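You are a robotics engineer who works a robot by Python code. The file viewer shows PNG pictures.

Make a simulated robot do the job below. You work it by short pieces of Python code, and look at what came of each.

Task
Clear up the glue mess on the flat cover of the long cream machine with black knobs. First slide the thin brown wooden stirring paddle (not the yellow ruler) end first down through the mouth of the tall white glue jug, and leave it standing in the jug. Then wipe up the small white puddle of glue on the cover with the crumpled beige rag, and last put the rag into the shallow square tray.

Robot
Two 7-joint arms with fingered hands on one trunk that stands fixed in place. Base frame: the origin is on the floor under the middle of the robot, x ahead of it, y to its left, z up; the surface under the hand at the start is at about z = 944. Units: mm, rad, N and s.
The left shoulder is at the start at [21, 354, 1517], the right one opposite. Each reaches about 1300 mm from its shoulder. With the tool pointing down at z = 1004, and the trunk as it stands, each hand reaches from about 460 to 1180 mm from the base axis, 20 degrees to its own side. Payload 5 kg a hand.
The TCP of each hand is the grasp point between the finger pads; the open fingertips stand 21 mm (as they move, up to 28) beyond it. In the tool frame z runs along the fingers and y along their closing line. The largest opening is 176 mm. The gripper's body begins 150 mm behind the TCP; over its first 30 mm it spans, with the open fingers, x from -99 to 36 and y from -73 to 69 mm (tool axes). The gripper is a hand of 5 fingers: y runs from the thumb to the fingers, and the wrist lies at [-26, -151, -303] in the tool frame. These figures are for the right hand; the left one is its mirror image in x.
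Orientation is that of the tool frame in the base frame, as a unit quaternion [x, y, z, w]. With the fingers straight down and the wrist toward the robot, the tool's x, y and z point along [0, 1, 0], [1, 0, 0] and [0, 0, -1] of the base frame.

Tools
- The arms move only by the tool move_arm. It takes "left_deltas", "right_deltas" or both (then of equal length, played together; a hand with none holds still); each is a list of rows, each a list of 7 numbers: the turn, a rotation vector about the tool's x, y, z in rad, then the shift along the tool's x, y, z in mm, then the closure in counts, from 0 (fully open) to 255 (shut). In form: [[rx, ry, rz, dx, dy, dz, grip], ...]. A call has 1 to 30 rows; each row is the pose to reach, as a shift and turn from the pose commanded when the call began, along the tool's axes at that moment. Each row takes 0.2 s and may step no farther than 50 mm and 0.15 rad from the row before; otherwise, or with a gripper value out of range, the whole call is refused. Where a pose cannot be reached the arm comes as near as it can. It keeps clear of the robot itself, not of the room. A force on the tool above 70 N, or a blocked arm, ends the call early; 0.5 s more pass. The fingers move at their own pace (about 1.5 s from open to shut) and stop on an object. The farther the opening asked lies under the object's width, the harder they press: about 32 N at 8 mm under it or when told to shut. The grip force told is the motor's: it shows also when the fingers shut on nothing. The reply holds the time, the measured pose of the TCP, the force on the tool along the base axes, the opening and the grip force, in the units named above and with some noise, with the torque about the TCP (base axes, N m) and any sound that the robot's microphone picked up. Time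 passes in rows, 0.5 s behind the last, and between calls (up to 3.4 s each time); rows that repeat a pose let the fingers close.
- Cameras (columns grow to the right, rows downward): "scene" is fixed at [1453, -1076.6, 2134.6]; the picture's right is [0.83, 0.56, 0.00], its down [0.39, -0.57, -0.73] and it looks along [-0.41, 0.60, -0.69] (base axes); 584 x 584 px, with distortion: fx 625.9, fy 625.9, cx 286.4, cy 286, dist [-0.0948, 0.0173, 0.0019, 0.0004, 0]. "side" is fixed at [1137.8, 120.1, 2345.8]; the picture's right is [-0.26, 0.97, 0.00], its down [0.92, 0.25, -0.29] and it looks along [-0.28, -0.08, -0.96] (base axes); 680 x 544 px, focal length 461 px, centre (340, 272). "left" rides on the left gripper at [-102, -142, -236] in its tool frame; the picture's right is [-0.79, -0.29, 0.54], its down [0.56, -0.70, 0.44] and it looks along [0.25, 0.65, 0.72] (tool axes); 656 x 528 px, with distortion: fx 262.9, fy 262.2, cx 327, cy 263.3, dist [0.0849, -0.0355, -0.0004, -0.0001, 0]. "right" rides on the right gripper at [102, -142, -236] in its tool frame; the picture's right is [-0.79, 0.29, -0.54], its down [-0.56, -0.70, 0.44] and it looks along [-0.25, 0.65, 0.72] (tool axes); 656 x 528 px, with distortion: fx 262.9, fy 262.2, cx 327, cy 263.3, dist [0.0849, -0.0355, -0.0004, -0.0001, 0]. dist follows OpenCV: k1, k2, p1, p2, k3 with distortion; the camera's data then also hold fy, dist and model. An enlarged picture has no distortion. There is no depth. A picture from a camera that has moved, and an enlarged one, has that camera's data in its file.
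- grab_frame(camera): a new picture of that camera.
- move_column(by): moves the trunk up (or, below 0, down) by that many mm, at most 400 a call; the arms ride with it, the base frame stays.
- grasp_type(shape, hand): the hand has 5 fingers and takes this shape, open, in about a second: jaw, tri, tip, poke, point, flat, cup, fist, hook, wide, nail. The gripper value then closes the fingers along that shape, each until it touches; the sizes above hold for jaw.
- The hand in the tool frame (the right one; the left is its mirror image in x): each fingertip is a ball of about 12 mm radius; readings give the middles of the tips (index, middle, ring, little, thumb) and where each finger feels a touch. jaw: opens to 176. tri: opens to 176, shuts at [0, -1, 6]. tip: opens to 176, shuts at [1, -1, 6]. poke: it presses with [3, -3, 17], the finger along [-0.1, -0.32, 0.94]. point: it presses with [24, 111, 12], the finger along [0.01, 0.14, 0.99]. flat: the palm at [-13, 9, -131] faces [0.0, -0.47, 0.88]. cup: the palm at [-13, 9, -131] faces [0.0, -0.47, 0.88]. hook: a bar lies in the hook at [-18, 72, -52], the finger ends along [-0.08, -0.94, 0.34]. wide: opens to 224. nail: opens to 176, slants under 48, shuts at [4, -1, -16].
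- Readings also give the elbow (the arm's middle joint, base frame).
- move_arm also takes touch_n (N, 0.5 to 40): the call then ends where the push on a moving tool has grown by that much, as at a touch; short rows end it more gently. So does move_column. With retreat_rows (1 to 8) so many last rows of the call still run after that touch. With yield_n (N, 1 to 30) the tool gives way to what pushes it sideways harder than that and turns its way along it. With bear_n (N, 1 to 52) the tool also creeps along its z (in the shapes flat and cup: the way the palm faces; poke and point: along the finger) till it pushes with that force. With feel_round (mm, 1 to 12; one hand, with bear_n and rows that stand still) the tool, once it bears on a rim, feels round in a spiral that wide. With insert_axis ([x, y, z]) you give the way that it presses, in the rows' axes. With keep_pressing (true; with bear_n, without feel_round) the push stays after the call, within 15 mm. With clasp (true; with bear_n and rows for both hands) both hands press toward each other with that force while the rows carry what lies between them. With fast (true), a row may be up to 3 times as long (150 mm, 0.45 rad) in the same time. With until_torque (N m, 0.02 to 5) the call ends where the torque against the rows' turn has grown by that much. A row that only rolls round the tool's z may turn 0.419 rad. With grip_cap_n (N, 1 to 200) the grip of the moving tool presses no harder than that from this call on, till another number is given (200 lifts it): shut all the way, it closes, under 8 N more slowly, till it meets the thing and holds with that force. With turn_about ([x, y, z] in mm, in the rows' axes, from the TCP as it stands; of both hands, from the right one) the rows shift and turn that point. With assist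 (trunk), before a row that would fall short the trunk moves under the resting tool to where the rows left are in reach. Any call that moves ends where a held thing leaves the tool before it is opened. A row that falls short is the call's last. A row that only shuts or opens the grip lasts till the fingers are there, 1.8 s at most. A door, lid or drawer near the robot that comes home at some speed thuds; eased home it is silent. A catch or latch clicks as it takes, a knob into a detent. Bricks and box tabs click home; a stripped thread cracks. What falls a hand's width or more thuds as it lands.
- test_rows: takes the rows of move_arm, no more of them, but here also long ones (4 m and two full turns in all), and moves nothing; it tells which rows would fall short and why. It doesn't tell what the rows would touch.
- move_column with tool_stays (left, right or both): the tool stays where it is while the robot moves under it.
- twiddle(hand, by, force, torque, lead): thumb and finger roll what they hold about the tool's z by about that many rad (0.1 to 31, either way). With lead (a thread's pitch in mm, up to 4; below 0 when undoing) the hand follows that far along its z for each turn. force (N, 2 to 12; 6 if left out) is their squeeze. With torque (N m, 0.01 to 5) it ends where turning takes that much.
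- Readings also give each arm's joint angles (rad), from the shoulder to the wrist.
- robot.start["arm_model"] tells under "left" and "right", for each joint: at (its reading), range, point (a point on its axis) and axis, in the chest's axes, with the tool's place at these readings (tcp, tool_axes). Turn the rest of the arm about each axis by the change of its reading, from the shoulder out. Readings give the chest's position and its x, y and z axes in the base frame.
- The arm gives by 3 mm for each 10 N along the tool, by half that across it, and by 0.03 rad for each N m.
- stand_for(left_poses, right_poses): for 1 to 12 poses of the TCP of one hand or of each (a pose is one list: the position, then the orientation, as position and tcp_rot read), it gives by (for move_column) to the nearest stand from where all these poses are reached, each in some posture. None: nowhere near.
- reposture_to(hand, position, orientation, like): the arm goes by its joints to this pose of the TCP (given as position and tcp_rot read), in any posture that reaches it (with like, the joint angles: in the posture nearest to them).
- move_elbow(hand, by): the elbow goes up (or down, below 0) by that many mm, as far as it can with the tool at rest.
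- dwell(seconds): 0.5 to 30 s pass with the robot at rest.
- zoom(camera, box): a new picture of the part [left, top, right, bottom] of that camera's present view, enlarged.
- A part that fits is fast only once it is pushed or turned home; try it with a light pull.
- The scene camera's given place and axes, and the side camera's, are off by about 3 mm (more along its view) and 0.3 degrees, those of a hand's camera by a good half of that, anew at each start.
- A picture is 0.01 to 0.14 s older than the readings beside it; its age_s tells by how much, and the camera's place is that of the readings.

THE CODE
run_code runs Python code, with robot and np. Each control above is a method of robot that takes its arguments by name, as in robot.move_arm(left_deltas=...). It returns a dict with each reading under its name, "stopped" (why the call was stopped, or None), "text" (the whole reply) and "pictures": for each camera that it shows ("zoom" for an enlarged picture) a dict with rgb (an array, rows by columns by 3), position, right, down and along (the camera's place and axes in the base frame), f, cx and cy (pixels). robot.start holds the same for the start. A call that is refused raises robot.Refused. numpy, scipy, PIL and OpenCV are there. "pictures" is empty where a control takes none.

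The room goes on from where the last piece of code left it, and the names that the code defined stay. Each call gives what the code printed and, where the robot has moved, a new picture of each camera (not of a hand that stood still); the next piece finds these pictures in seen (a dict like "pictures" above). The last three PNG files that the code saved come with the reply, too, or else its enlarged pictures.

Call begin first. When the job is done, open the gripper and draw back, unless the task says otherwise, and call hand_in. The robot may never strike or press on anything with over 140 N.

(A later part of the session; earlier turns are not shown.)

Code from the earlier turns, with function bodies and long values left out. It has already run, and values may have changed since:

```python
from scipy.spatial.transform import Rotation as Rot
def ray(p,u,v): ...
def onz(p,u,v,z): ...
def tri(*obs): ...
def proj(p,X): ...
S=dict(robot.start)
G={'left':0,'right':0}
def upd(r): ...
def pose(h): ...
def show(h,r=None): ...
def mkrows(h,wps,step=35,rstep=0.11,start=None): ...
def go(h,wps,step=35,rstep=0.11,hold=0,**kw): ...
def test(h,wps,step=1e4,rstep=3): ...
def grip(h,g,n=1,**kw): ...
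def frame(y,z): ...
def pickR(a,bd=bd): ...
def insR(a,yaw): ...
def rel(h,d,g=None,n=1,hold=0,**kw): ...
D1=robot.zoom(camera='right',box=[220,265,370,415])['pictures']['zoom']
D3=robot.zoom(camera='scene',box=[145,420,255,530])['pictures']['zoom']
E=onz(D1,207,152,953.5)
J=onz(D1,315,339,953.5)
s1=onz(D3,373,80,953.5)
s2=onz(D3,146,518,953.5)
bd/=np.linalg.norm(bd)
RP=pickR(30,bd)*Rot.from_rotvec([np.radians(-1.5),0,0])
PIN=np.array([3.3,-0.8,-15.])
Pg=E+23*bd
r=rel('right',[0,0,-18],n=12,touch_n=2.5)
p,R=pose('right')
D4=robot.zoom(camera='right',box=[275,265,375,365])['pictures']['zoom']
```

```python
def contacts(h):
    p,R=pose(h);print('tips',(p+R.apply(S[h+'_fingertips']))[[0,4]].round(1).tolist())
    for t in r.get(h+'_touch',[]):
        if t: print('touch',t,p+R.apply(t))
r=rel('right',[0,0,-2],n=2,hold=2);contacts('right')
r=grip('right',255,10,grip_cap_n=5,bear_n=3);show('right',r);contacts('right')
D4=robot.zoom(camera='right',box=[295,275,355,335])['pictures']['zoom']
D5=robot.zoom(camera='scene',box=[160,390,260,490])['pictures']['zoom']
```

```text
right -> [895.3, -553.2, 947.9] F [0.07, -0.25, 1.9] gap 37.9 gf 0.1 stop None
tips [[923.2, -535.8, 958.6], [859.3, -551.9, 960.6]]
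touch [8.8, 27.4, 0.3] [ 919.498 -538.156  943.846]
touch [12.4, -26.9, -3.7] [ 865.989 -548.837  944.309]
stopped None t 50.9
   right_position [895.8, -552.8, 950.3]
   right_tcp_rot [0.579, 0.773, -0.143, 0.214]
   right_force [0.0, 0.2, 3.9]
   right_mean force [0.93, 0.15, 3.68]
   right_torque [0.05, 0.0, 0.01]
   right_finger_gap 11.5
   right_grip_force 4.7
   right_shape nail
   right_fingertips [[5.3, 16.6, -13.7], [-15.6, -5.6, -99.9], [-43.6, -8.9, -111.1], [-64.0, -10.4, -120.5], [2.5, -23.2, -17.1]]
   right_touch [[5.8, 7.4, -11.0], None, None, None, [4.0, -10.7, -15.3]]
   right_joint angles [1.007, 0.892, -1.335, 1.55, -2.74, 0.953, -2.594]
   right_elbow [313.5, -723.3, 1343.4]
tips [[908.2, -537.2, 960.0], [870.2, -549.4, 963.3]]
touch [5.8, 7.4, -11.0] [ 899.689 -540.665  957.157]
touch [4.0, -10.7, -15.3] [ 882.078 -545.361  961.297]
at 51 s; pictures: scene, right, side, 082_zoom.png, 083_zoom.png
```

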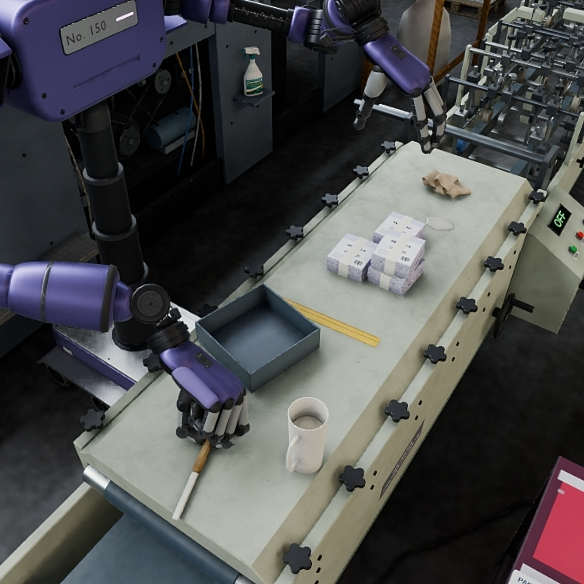

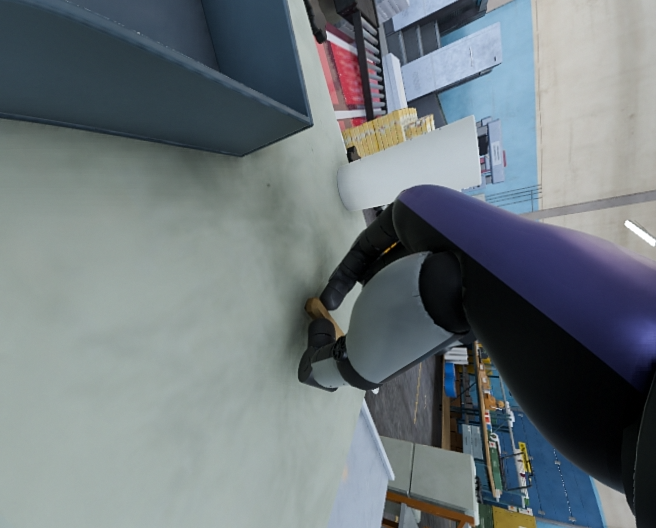

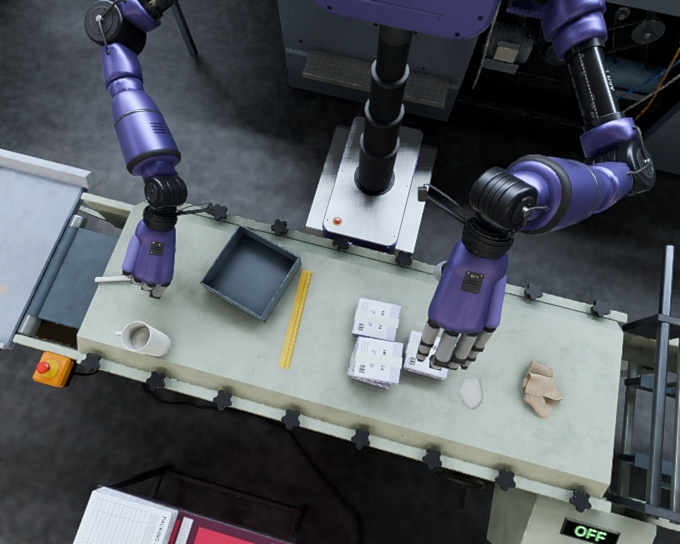

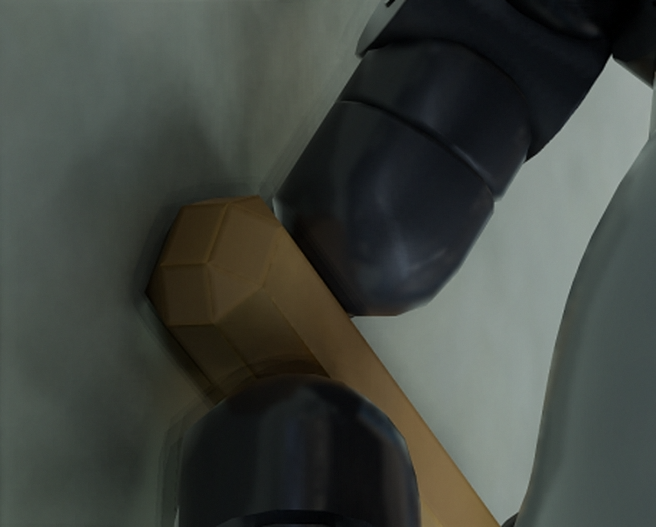

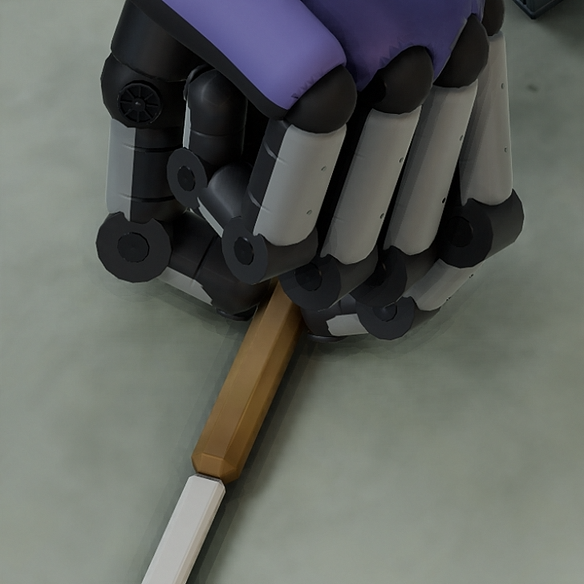

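```python
r=rel('right',[0,0,16],n=4,hold=3);show('right',r);contacts('right')
D4=robot.zoom(camera='right',box=[285,275,405,405])['pictures']['zoom']
D5=robot.zoom(camera='scene',box=[140,400,270,530])['pictures']['zoom']
```

```text
right -> [894.3, -552.8, 964.3] F [-0.16, 0.07, -0.12] gap 11.5 gf 3.0 stop None
stopped None t 52.4
   right_position [894.3, -552.8, 964.3]
   right_tcp_rot [0.58, 0.773, -0.144, 0.214]
   right_force [-1.0, -0.2, 0.3]
   right_mean force [-0.16, 0.07, -0.12]
   right_torque [-0.01, -0.04, -0.01]
   right_finger_gap 11.5
   right_grip_force 3.0
   right_shape nail
   right_fingertips [[5.3, 16.6, -13.7], [-14.8, -6.2, -95.6], [-45.1, -10.8, -107.9], [-64.1, -11.9, -118.1], [2.5, -23.2, -17.1]]
   right_touch [[4.1, 6.9, -14.6], None, None, None, [4.5, -11.5, -16.6]]
   right_joint angles [1.023, 0.902, -1.332, 1.567, -2.721, 0.97, -2.604]
   right_elbow [310.4, -724.5, 1350.9]
tips [[906.7, -537.2, 974.0], [868.7, -549.3, 977.3]]
touch [4.1, 6.9, -14.6] [ 897.551 -540.533  975.094]
touch [4.5, -11.5, -16.6] [ 879.505 -544.521  976.158]
at 52 s; pictures: scene, right, side, 086_zoom.png, 087_zoom.png
```

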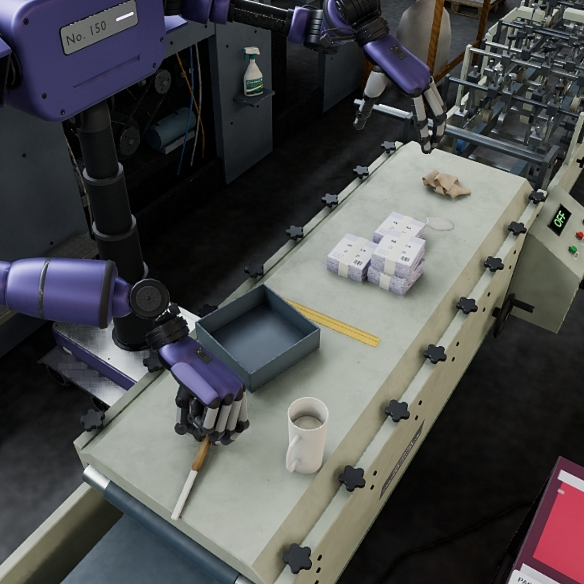

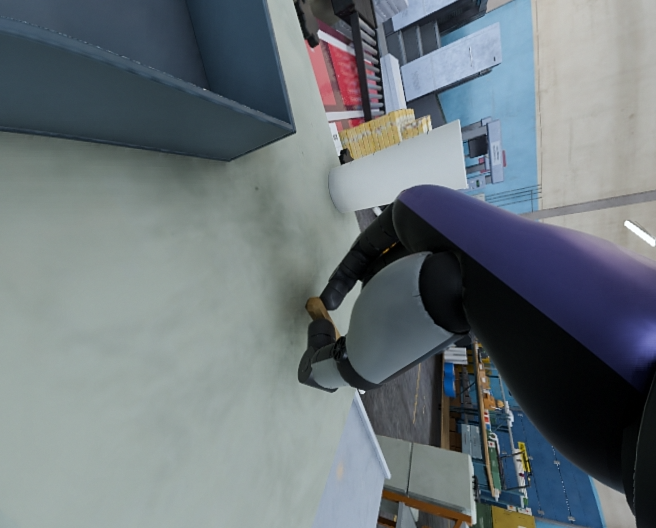

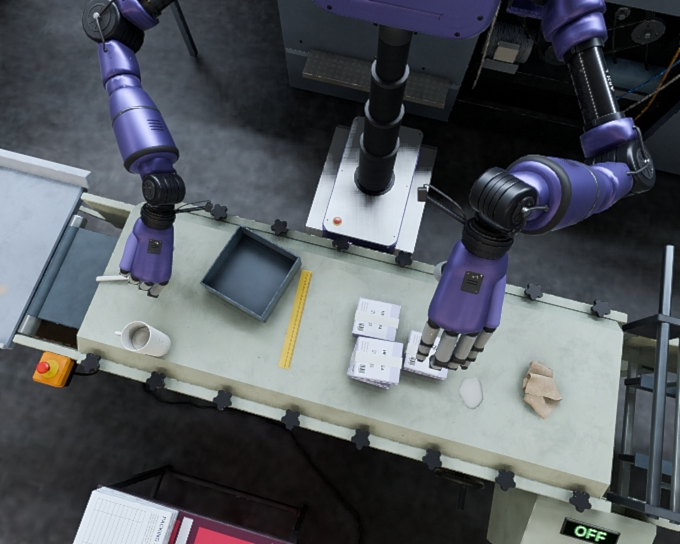

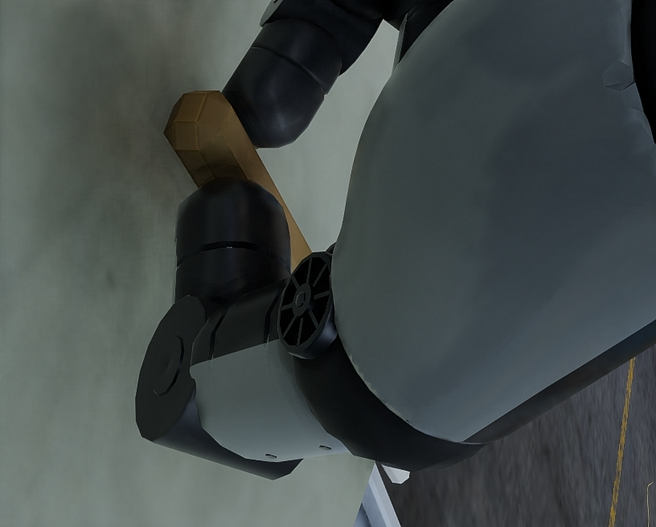

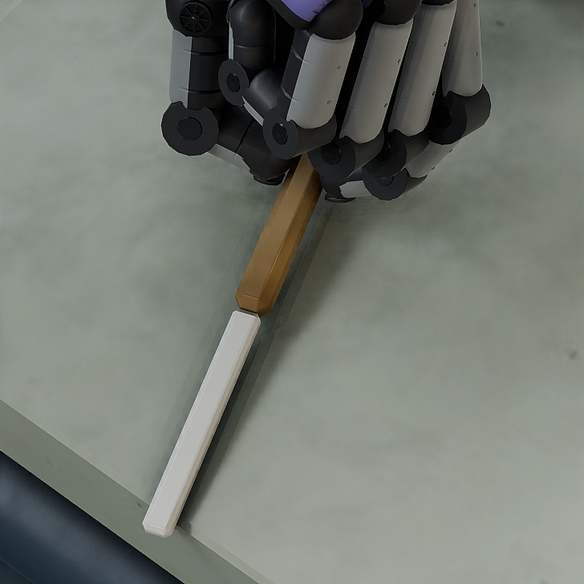

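```python
PIN=np.array([4.2,-2.5,-15.5])
p,R=pose('right');P0=p+R.apply(PIN);R0=R;print(P0)
def erect(th,th0=4.5):
    return R0*Rot.from_rotvec([0,np.radians(th-th0),0])
print(erect(34.5).apply([0,0,1]),erect(90).apply([0,0,1]))
def ewp(th,xy=None,R=None):
    R=R or erect(th)
    P=np.array([*(P0[:2] if xy is None else xy),944+188*np.sin(np.radians(th))+15*np.cos(np.radians(th))])
    return (P-R.apply(PIN),R,255)
test('right',[ewp(t) for t in [15,30,45,60,75,88]])
```

```text
[ 888.376 -542.715  975.584]
[ 0.024  0.01  -1.   ] [-0.222  0.795 -0.564]
right hand would fall short: row 3, 4, 5, 6 (row 3: joint 7 at its end (1 is at the shoulder); short by 23.0 mm and 0.175 rad; another posture of the arm reaches the last pose; with assist the robot looks for a place from which the rows are in reach)
right fingertips at the last pose, as now bent (base frame): [[907.0, -536.0, 1132.0], [906.0, -616.0, 1163.0], [910.0, -644.0, 1148.0], [915.0, -664.0, 1138.0], [870.0, -551.0, 1131.0]]
at 52 s; pictures: scene, side
```

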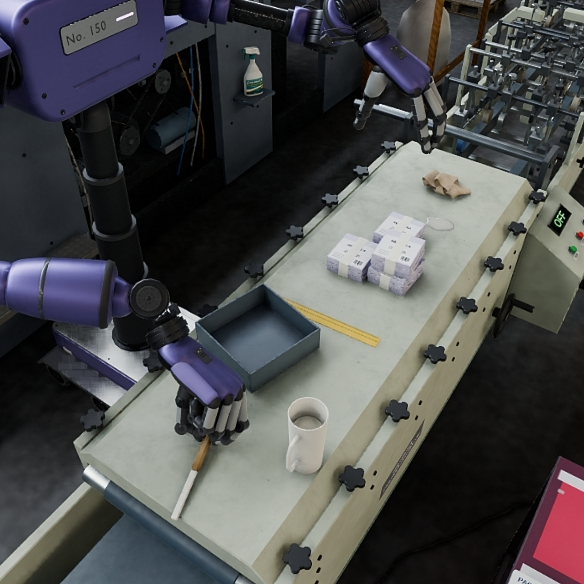

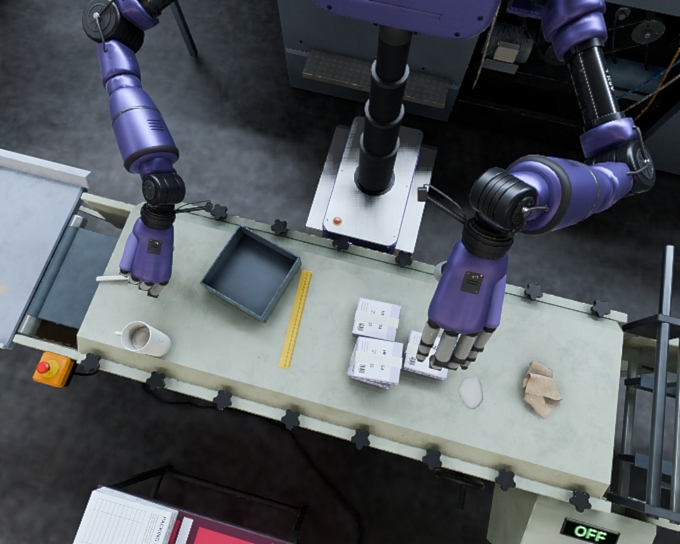

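```python
def Rz(d): return Rot.from_rotvec([0,0,np.radians(d)])
def path(follow,yawmax,ths=(15,30,45,60,75,88)):
    out=[]
    for t in ths:
        R=Rz(-yawmax*max(0,t-15)/73)*R0*Rot.from_rotvec([0,np.radians((t-4.5)*follow),0])
        out.append(ewp(t,R=R))
    return out
for fo,yw in [(1,40),(1,60),(1,80),(0.6,30),(0.6,50),(0.35,0),(0.35,20)]:
    w=path(fo,yw);R=w[-1][1]
    w+=[(np.array([900,-530,1345])-R.apply(PIN),R),(np.array([1086,-453,1345])-R.apply(PIN),R),(np.array([1086,-453,1138])-R.apply(PIN),R)]
    print(fo,yw,robot.test_rows(right_deltas=mkrows('right',w,1e4,3))['text'].split('\n')[0])
```

```text
1 40 every row is in reach
1 60 every row is in reach
1 80 right hand would fall short: row 6, 7 (row 6: joint 5 at its end (1 is at the shoulder); short by 2.0 mm and 0.175 rad; another posture of the arm reaches the last pose; with assist the robot looks for a place from which the rows are in reach)
0.6 30 every row is in reach
0.6 50 every row is in reach
0.35 0 right hand would fall short: row 8, 9 (row 8: joint 7 at its end (1 is at the shoulder); short by 181.0 mm and 0.0 rad; another posture of the arm reaches the last pose; with assist the robot looks for a place from which the rows are in reach)
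0.35 20 every row is in reach
at 52 s; pictures: scene, side
```

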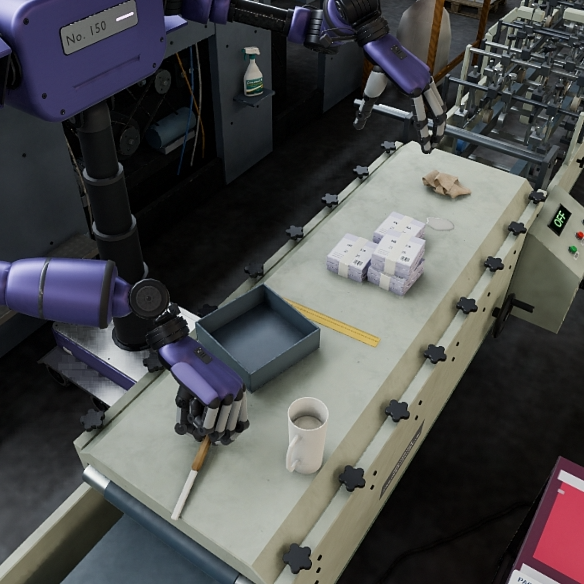

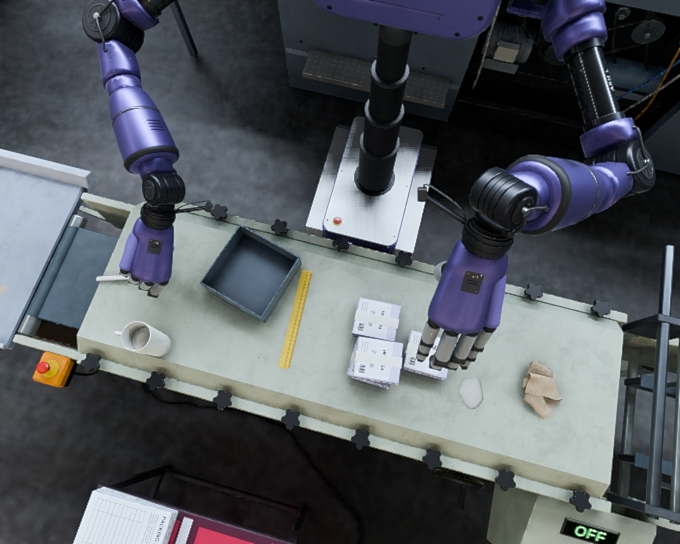

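```python
W=path(0.9,50)
r=go('right',W[:2],step=5,rstep=0.03,hold=1);show('right',r);contacts('right')
D4=robot.zoom(camera='right',box=[285,275,405,405])['pictures']['zoom']
D5=robot.zoom(camera='scene',box=[120,370,280,530])['pictures']['zoom']
```

```text
right -> [893.1, -548.6, 1035.5] F [1.1, -0.1, -0.2] gap 11.5 gf 2.8 stop None
stopped None t 56.3
   right_position [893.1, -548.6, 1035.5]
   right_tcp_rot [0.666, 0.743, -0.032, 0.056]
   right_force [1.1, -0.1, -0.2]
   right_torque [0.04, 0.06, 0.01]
   right_finger_gap 11.5
   right_grip_force 2.8
   right_shape nail
   right_fingertips [[5.3, 16.6, -13.7], [-14.9, -6.1, -93.9], [-43.6, -11.3, -106.2], [-62.5, -13.7, -116.8], [2.5, -23.2, -17.1]]
   right_touch [[4.7, 6.7, -14.0], None, None, None, [3.5, -10.7, -15.1]]
   right_joint angles [1.087, 0.983, -1.22, 1.538, -2.274, 0.935, -2.616]
   right_elbow [296.3, -750.0, 1387.5]
tips [[908.5, -539.9, 1048.9], [869.1, -546.6, 1051.5]]
touch [4.7, 6.7, -14.0] [ 898.688 -541.513 1048.973]
touch [3.5, -10.7, -15.1] [ 881.484 -544.487 1049.744]
at 56 s; pictures: scene, right, side, 100_zoom.png, 101_zoom.png
```

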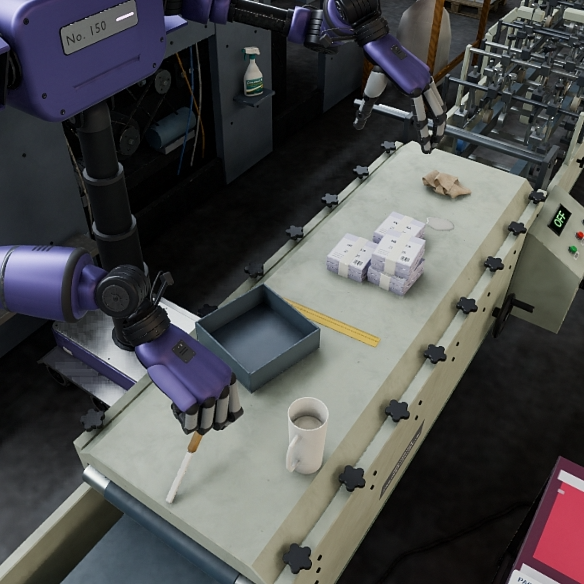

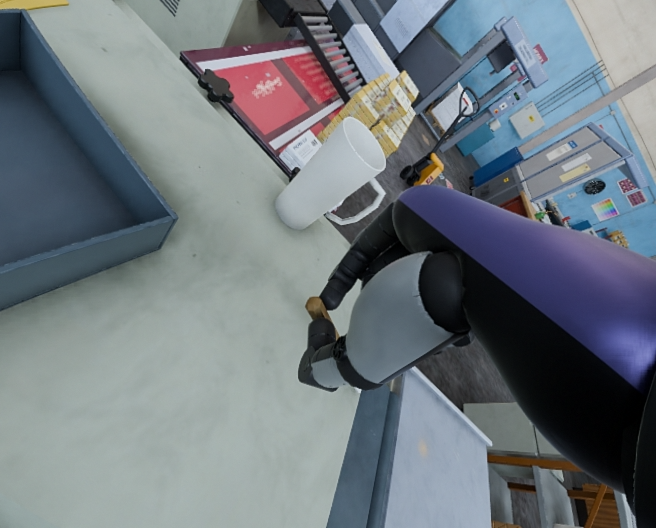

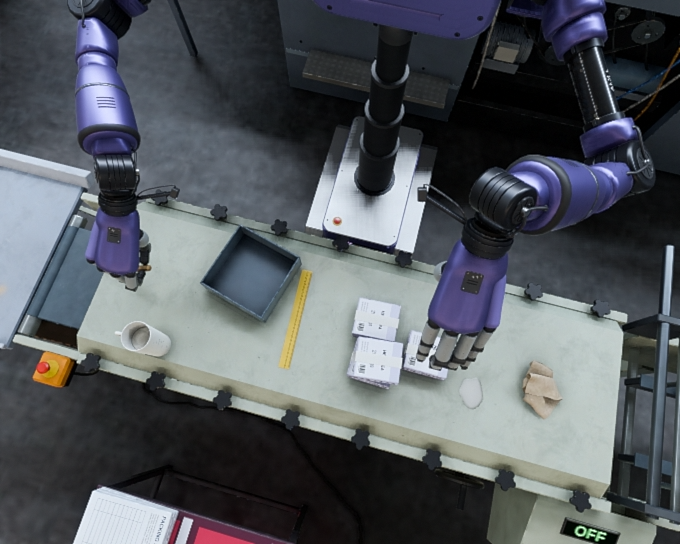

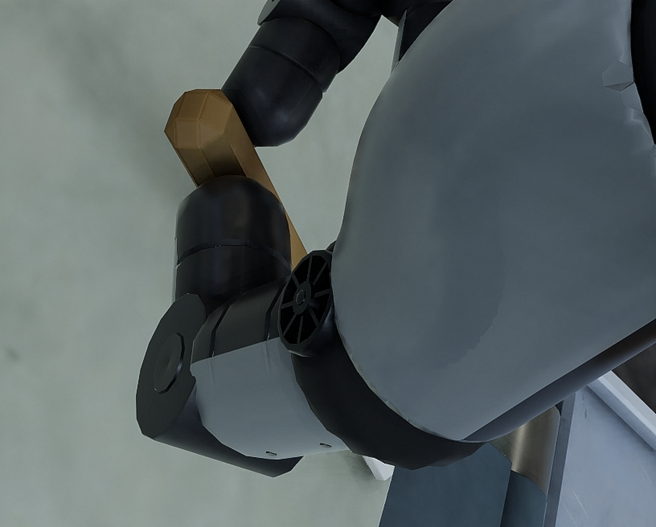

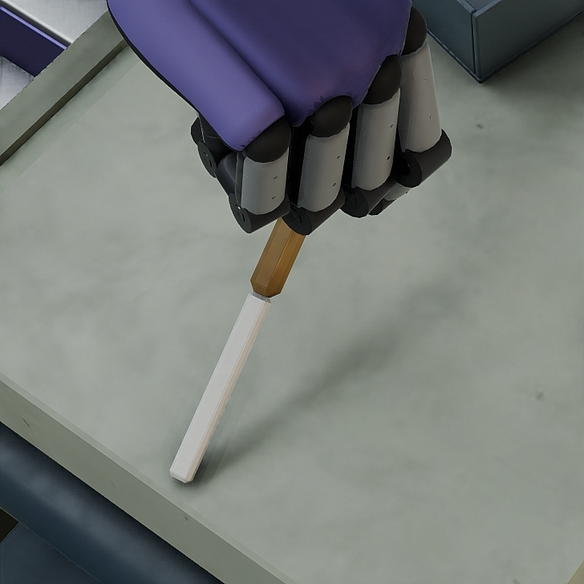

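```python
J1=robot.zoom(camera='right',box=[265,105,405,245])['pictures']['zoom']
r=go('right',W[2:],step=6,rstep=0.05,hold=1);show('right',r);contacts('right')
D4=robot.zoom(camera='right',box=[285,275,405,405])['pictures']['zoom']
D5=robot.zoom(camera='scene',box=[130,340,290,500])['pictures']['zoom']
```

```text
right -> [895.2, -539.3, 1120.1] F [0.2, 0.0, 0.0] gap 11.6 gf 3.1 stop None
stopped None t 62.5
   right_position [895.2, -539.3, 1120.1]
   right_tcp_rot [0.81, 0.441, 0.343, -0.175]
   right_force [0.2, 0.0, 0.0]
   right_torque [0.02, 0.01, 0.02]
   right_finger_gap 11.6
   right_grip_force 3.1
   right_shape nail
   right_fingertips [[5.3, 16.6, -13.7], [-14.9, -6.1, -93.9], [-43.6, -11.3, -106.2], [-62.5, -13.7, -116.8], [2.5, -23.2, -17.1]]
   right_touch [[4.7, 6.8, -14.3], None, None, None, [4.5, -10.4, -15.1]]
   right_joint angles [0.74, 1.171, -0.904, 1.682, -2.307, 0.538, -1.613]
   right_elbow [185.0, -804.5, 1372.1]
tips [[905.6, -553.3, 1133.8], [869.9, -535.1, 1133.5]]
touch [4.7, 6.8, -14.3] [ 896.898 -548.628 1133.625]
touch [4.5, -10.4, -15.1] [ 882.132 -539.769 1133.718]
at 63 s; pictures: scene, right, side, 103_zoom.png, 105_zoom.png, 106_zoom.png
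```

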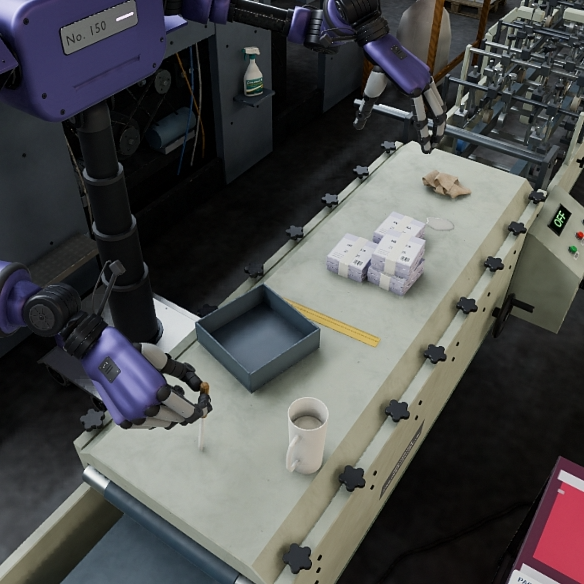

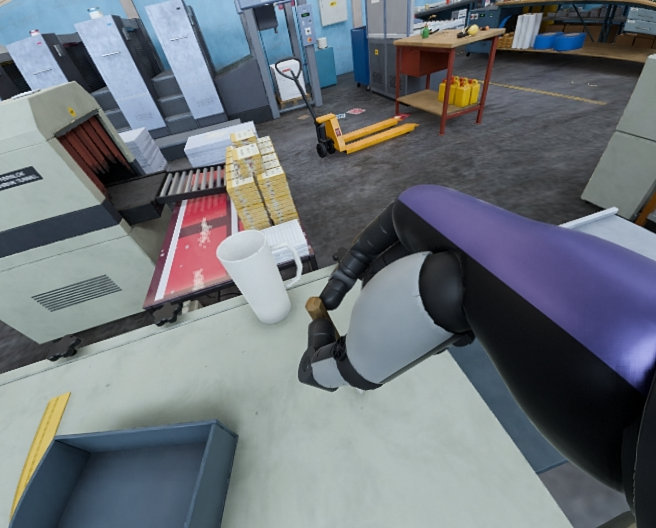

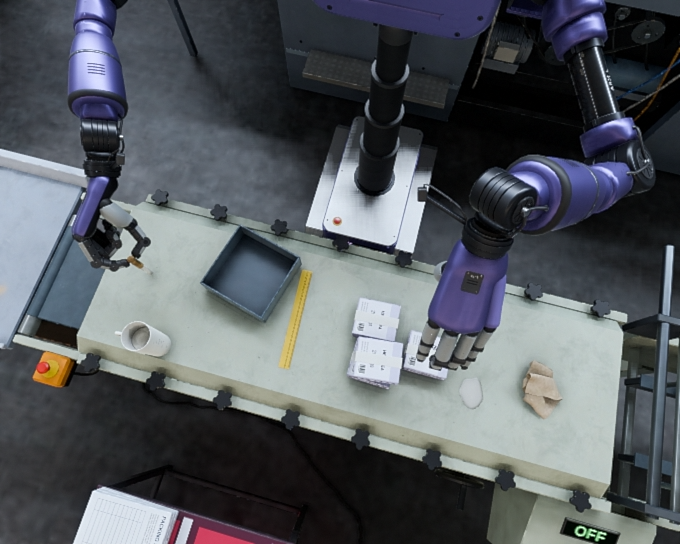

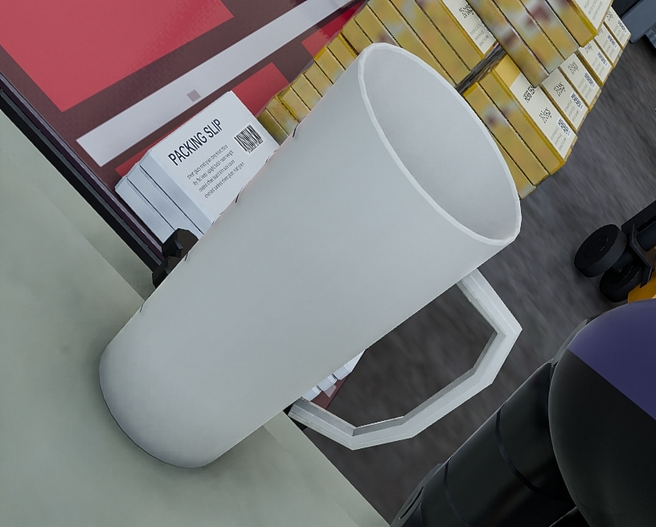

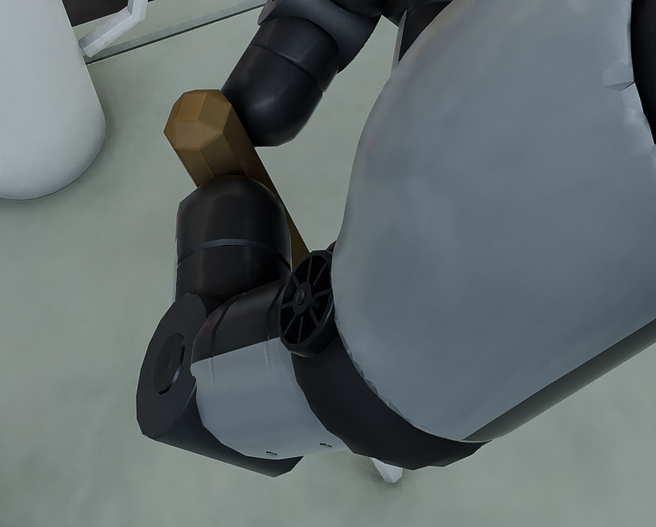

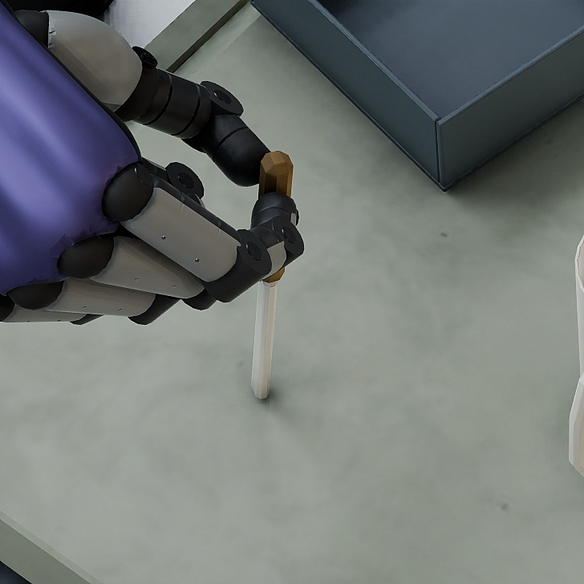

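```python
J2=robot.zoom(camera='right',box=[200,215,320,335])['pictures']['zoom']
D6=robot.zoom(camera='side',box=[100,225,190,300])['pictures']['zoom']
p,R=pose('right');P=p+R.apply(PIN);print('pinch',P)
print('tip',onz(D4,392,476,946),onz(D5,261,393,946))
print('top',tri((D4,186,118),(D5,276+10,158-15)))
```

```text
pinch [ 888.459 -544.521 1133.936]
tip [ 876.875 -560.789  946.   ] [ 882.626 -572.006  946.   ]
top (array([ 891.353, -532.118, 1151.978]), [1.0, 1.0])
at 63 s; pictures: 108_zoom.png, 109_zoom.png
```

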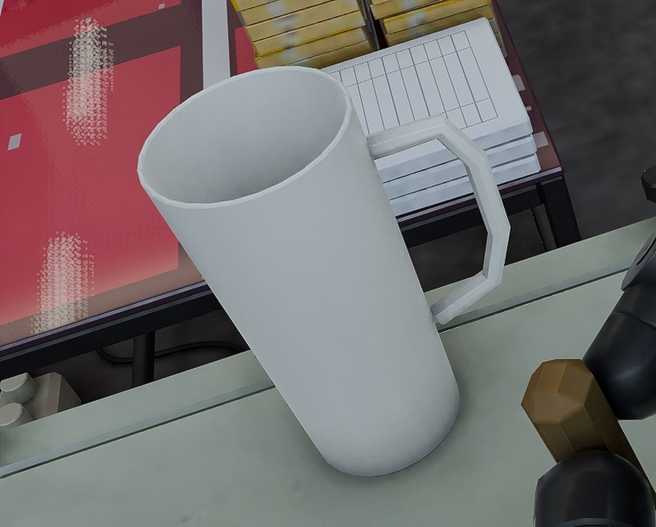

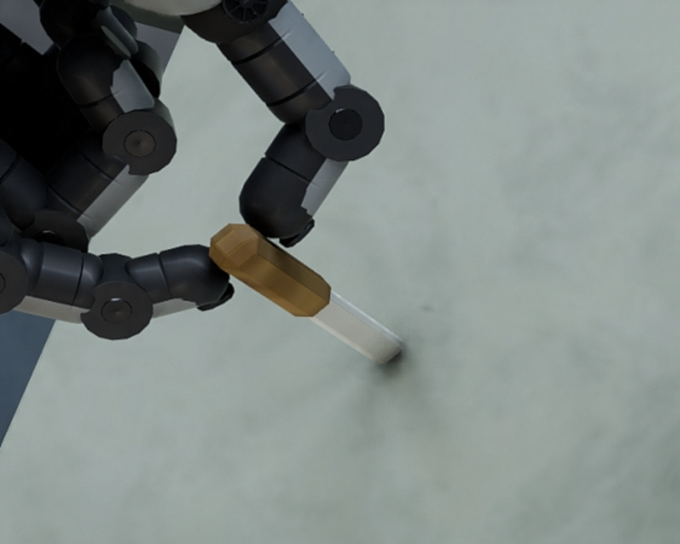

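```python
from scipy.optimize import least_squares
rim1=[(378,43),(359,70),(372,120),(400,168),(450,220),(497,245),(521,222),(505,165),(470,105),(425,62)]
rim2=[(138,165),(150,135),(185,102),(240,74),(300,67),(340,82),(353,110),(335,150),(290,185),(230,205),(175,208),(148,192)]
def res(x):
    out=[]
    for pic,pts in [(J1,rim1),(J2,rim2)]:
        for uv in pts: out.append(np.linalg.norm(onz(pic,*uv,x[2])[:2]-x[:2])-x[3])
    return out
f=least_squares(res,[1086,-453,1115,40]);print(f.x,np.round(f.fun,1))
JUG=f.x[:3].copy()
top=np.array([891,-533,1152.]);tip=np.array([878,-562,946.])
p,R=pose('right')
TIP_t=R.inv().apply(tip-p);TOP_t=R.inv().apply(top-p);print(TIP_t,TOP_t)
d=(tip-top)/np.linalg.norm(tip-top)
ax=np.cross(d,[0,0,-1]);Rc=Rot.from_rotvec(ax/np.linalg.norm(ax)*np.arcsin(np.linalg.norm(ax)))
RV=Rc*R
P=p+R.apply(PIN)
w=[(P+[0,0,12]-R.apply(PIN),R,255),(P+[0,0,30]-RV.apply(PIN),RV,255)]
test('right',w+[(np.array([890,-540,1340])-RV.apply(PIN),RV),(np.array([1086,-453,1340])-RV.apply(PIN),RV),(np.array([1086,-453,1135])-RV.apply(PIN),RV)])
r=go('right',w,step=3,rstep=0.025,hold=2);show('right',r)
D4=robot.zoom(camera='right',box=[285,275,405,405])['pictures']['zoom']
D5=robot.zoom(camera='scene',box=[130,340,290,500])['pictures']['zoom']
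D6=robot.zoom(camera='side',box=[100,225,190,300])['pictures']['zoom']
```

```text
[1081.556 -456.036 1116.753   39.906] [ 0.6  0.3  0.4  0.4 -1.2 -1.3 -1.5 -1.6  2.2  1.4 -1.1 -0.9 -0.8  0.5
 -0.1 -0.1  0.9  1.7  1.5 -0.2  0.1 -1.2]
[-143.713   -5.217  102.183] [ 24.849  -6.362 -20.421]
every row is in reach
right fingertips at the last pose, as now bent (base frame): [[1103.0, -461.0, 1134.0], [1042.0, -513.0, 1165.0], [1022.0, -532.0, 1150.0], [1010.0, -548.0, 1139.0], [1067.0, -442.0, 1134.0]]
right -> [894.6, -536.2, 1148.9] F [-0.1, -0.4, -0.7] gap 11.6 gf 3.2 stop None
stopped None t 65.2
   right_position [894.6, -536.2, 1148.9]
   right_tcp_rot [0.786, 0.421, 0.398, -0.217]
   right_force [-0.1, -0.4, -0.7]
   right_mean force [-0.59, 0.18, -0.14]
   right_torque [-0.02, -0.01, -0.03]
   right_finger_gap 11.6
   right_grip_force 3.2
   right_shape nail
   right_fingertips [[5.3, 16.6, -13.7], [-14.9, -6.1, -93.9], [-43.6, -11.3, -106.2], [-62.5, -13.7, -116.8], [2.5, -23.2, -17.1]]
   right_touch [[5.6, 7.8, -14.0], None, None, None, [3.7, -11.2, -15.3]]
   right_joint angles [0.703, 1.203, -0.876, 1.676, -2.206, 0.4, -1.599]
   right_elbow [170.4, -807.4, 1377.6]
at 65 s; pictures: scene, right, side, 112_zoom.png, 113_zoom.png, 114_zoom.png
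```

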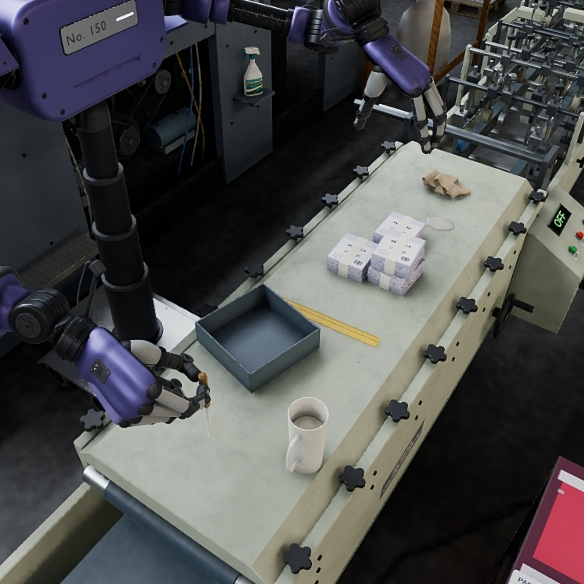

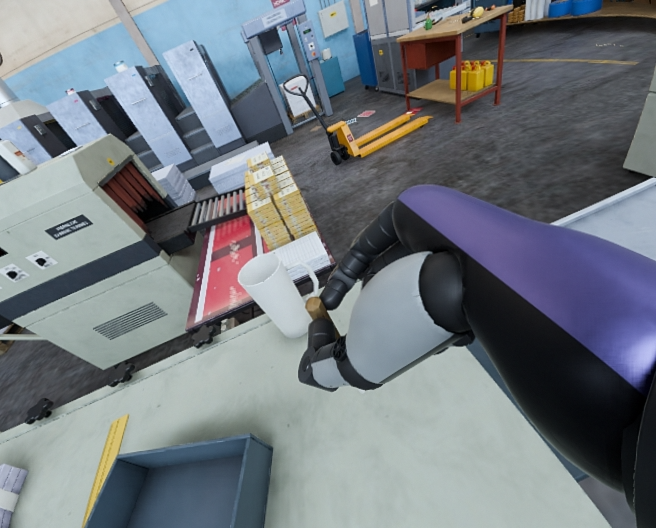

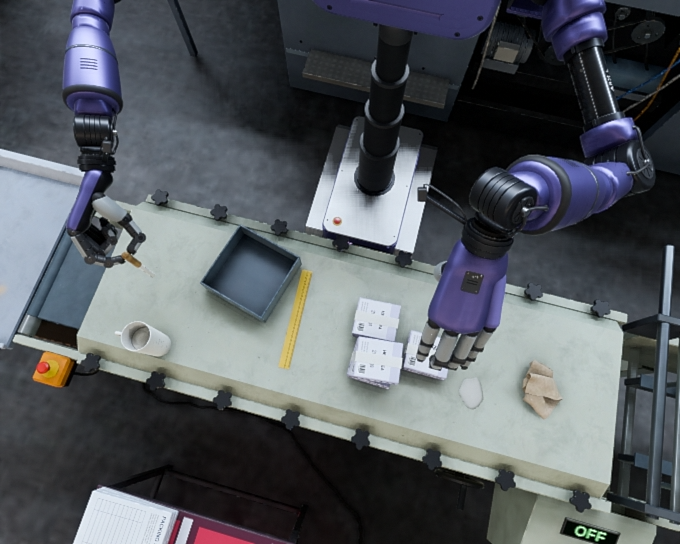

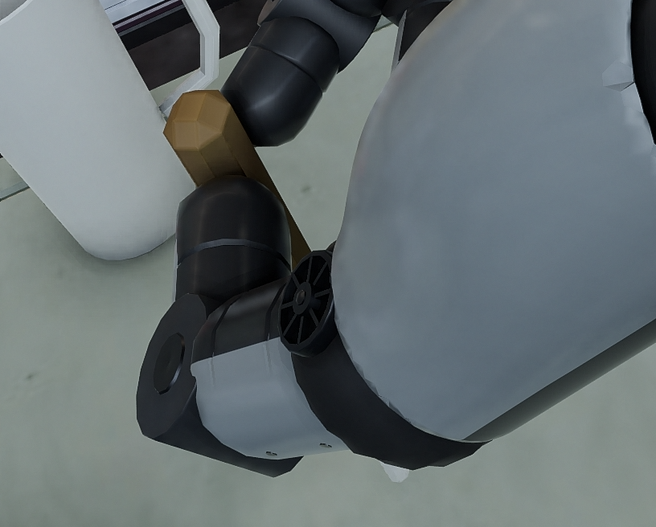

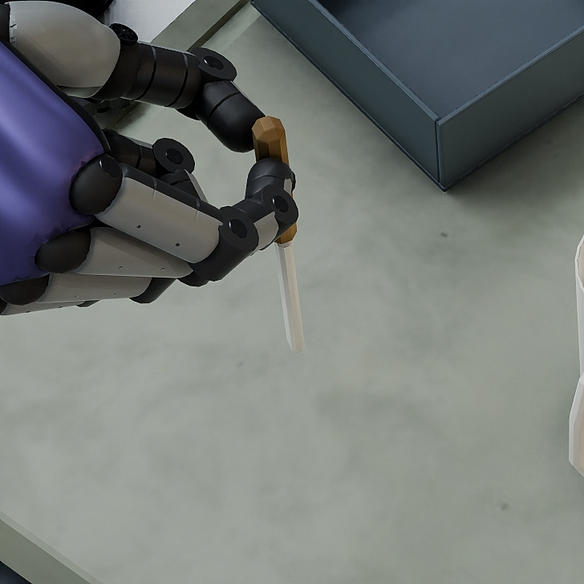

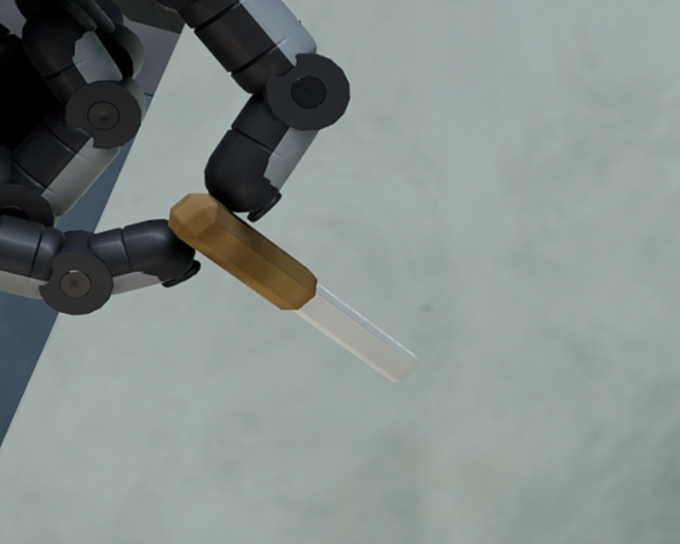

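```python
p,R=pose('right')
print('top',tri((D5,268,124),(D6,188,210)),p+R.apply(TOP_t))
print('tip',tri((D5,296,348),(D6,408,368)),p+R.apply(TIP_t))
t0=p+R.apply(TIP_t)
r=go('right',[(np.array([t0[0],t0[1],1152])-RV.apply(TIP_t),RV,255)],step=10)
r=go('right',[(np.array([JUG[0],JUG[1],1152])-RV.apply(TIP_t),RV,255)],step=10,hold=3);show('right',r)
D4=robot.zoom(camera='right',box=[290,280,450,440])['pictures']['zoom']
D5=robot.zoom(camera='scene',box=[225,280,395,450])['pictures']['zoom']
D6=robot.zoom(camera='side',box=[70,270,190,370])['pictures']['zoom']
```

```text
top (array([ 893.007, -543.413, 1182.305]), [0.3, 0.3]) [ 888.43  -534.346 1181.047]
tip (array([ 890.741, -545.732,  968.192]), [0.0, 0.0]) [ 888.195 -534.508  972.61 ]
right -> [894.5, -535.6, 1328.5] F [0.2, 0.4, -1.2] gap 10.8 gf 2.7 stop None
right -> [1088.7, -458.4, 1328.6] F [-0.3, -0.5, 0.2] gap 11.6 gf 2.9 stop None
stopped None t 74.6
   right_position [1088.7, -458.4, 1328.6]
   right_tcp_rot [0.786, 0.421, 0.398, -0.216]
   right_force [-0.3, -0.5, 0.2]
   right_mean force [0.46, 0.06, -0.17]
   right_torque [0.02, -0.02, -0.03]
   right_finger_gap 11.6
   right_grip_force 2.9
   right_shape nail
   right_fingertips [[5.3, 16.6, -13.7], [-14.5, -6.5, -94.7], [-43.4, -10.2, -106.6], [-64.0, -11.8, -117.9], [2.8, -23.3, -16.4]]
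   right_touch [[5.3, 6.7, -13.0], None, None, None, [4.2, -11.6, -15.0]]
   right_joint angles [1.161, 0.824, -0.897, 1.285, -2.061, 0.735, -1.866]
   right_elbow [360.5, -701.1, 1395.5]
at 75 s; pictures: scene, right, side, 118_zoom.png, 119_zoom.png, 120_zoom.png
```

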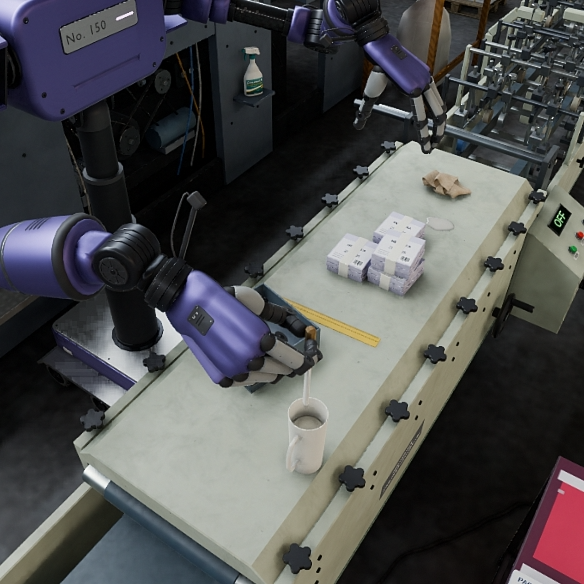

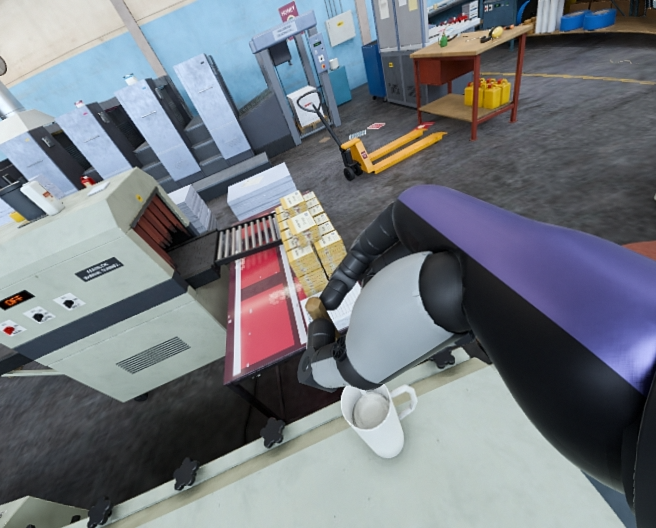

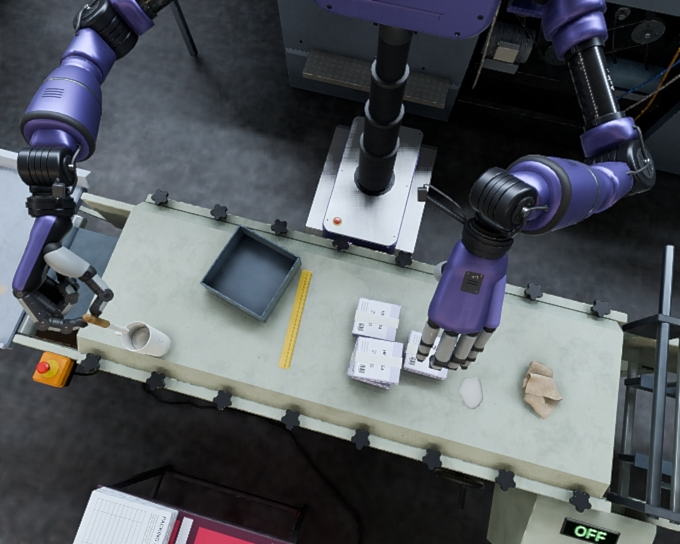

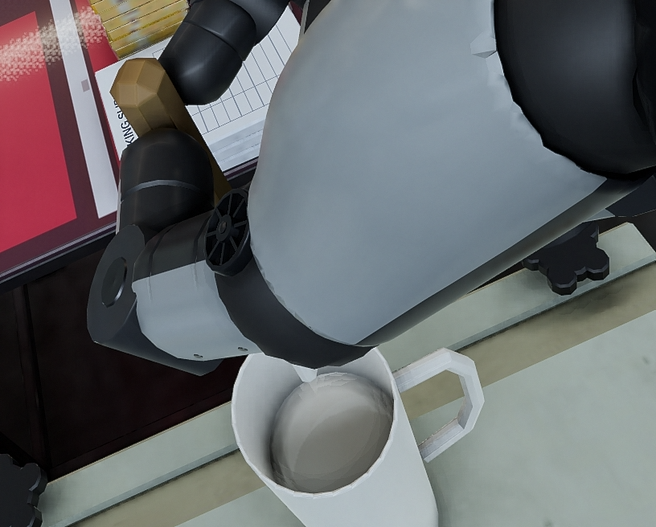

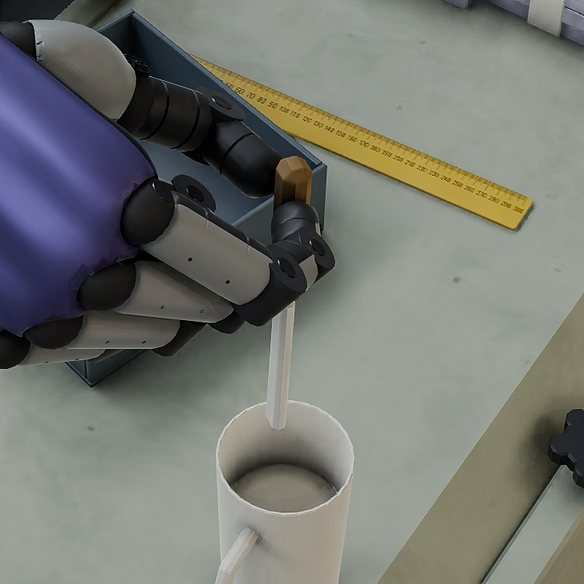

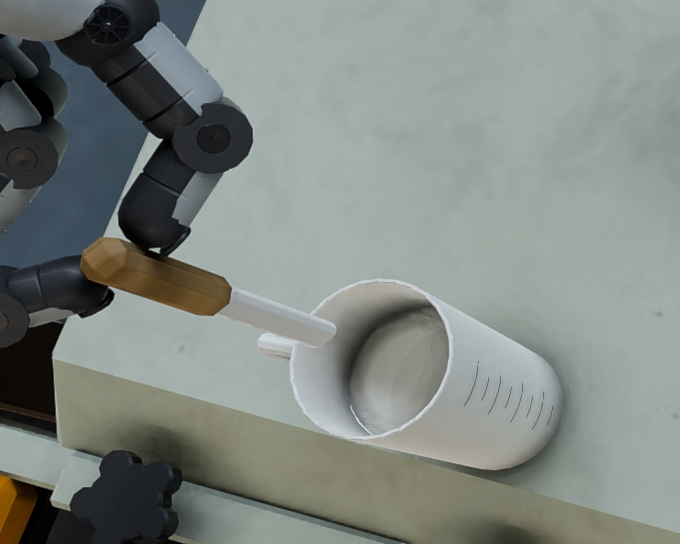

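```python
tp,e=tri((D5,277,425),(D6,328,335));to,e2=tri((D5,293,164),(D6,97,260));jc,e3=tri((D5,286,458),(D6,371,360))
print(tp,to,jc,e,e2,e3)
dxy=(jc-tp)[:2];print(dxy)
r=rel('right',[dxy[0],dxy[1],-10],n=4)
r=rel('right',[0,0,-150],n=25,touch_n=2.0);show('right',r)
D4=robot.zoom(camera='right',box=[250,240,410,400])['pictures']['zoom']
D5=robot.zoom(camera='scene',box=[225,330,375,480])['pictures']['zoom']
D6=robot.zoom(camera='side',box=[70,280,190,380])['pictures']['zoom']
```

```text
[1083.307 -468.744 1148.867] [1087.061 -465.274 1362.042] [1086.912 -461.969 1111.689] [0.3, 0.3] [2.1, 2.1] [1.1, 1.1]
[3.605 6.774]
right -> [1091.5, -452.6, 1319.9] F [0.1, -0.7, -0.7] gap 11.5 gf 2.5 stop None
right -> [1091.2, -452.8, 1168.7] F [0.5, -0.4, -0.9] gap 11.5 gf 2.5 stop None
stopped None t 82.6
   right_position [1091.2, -452.8, 1168.7]
   right_tcp_rot [0.785, 0.421, 0.399, -0.216]
   right_force [0.5, -0.4, -0.9]
   right_torque [0.0, -0.06, 0.04]
   right_finger_gap 11.5
   right_grip_force 2.5
   right_shape nail
   right_fingertips [[5.3, 16.6, -13.7], [-14.8, -6.8, -92.7], [-43.4, -10.2, -106.6], [-63.4, -13.2, -116.7], [2.8, -23.3, -16.4]]
   right_touch [[5.4, 7.1, -13.5], None, None, None, [3.8, -10.8, -15.0]]
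   right_joint angles [1.002, 0.773, -0.93, 1.194, -2.101, 0.52, -1.897]
   right_elbow [350.6, -680.9, 1333.8]
at 83 s; pictures: scene, right, side, 124_zoom.png, 125_zoom.png, 126_zoom.png
```

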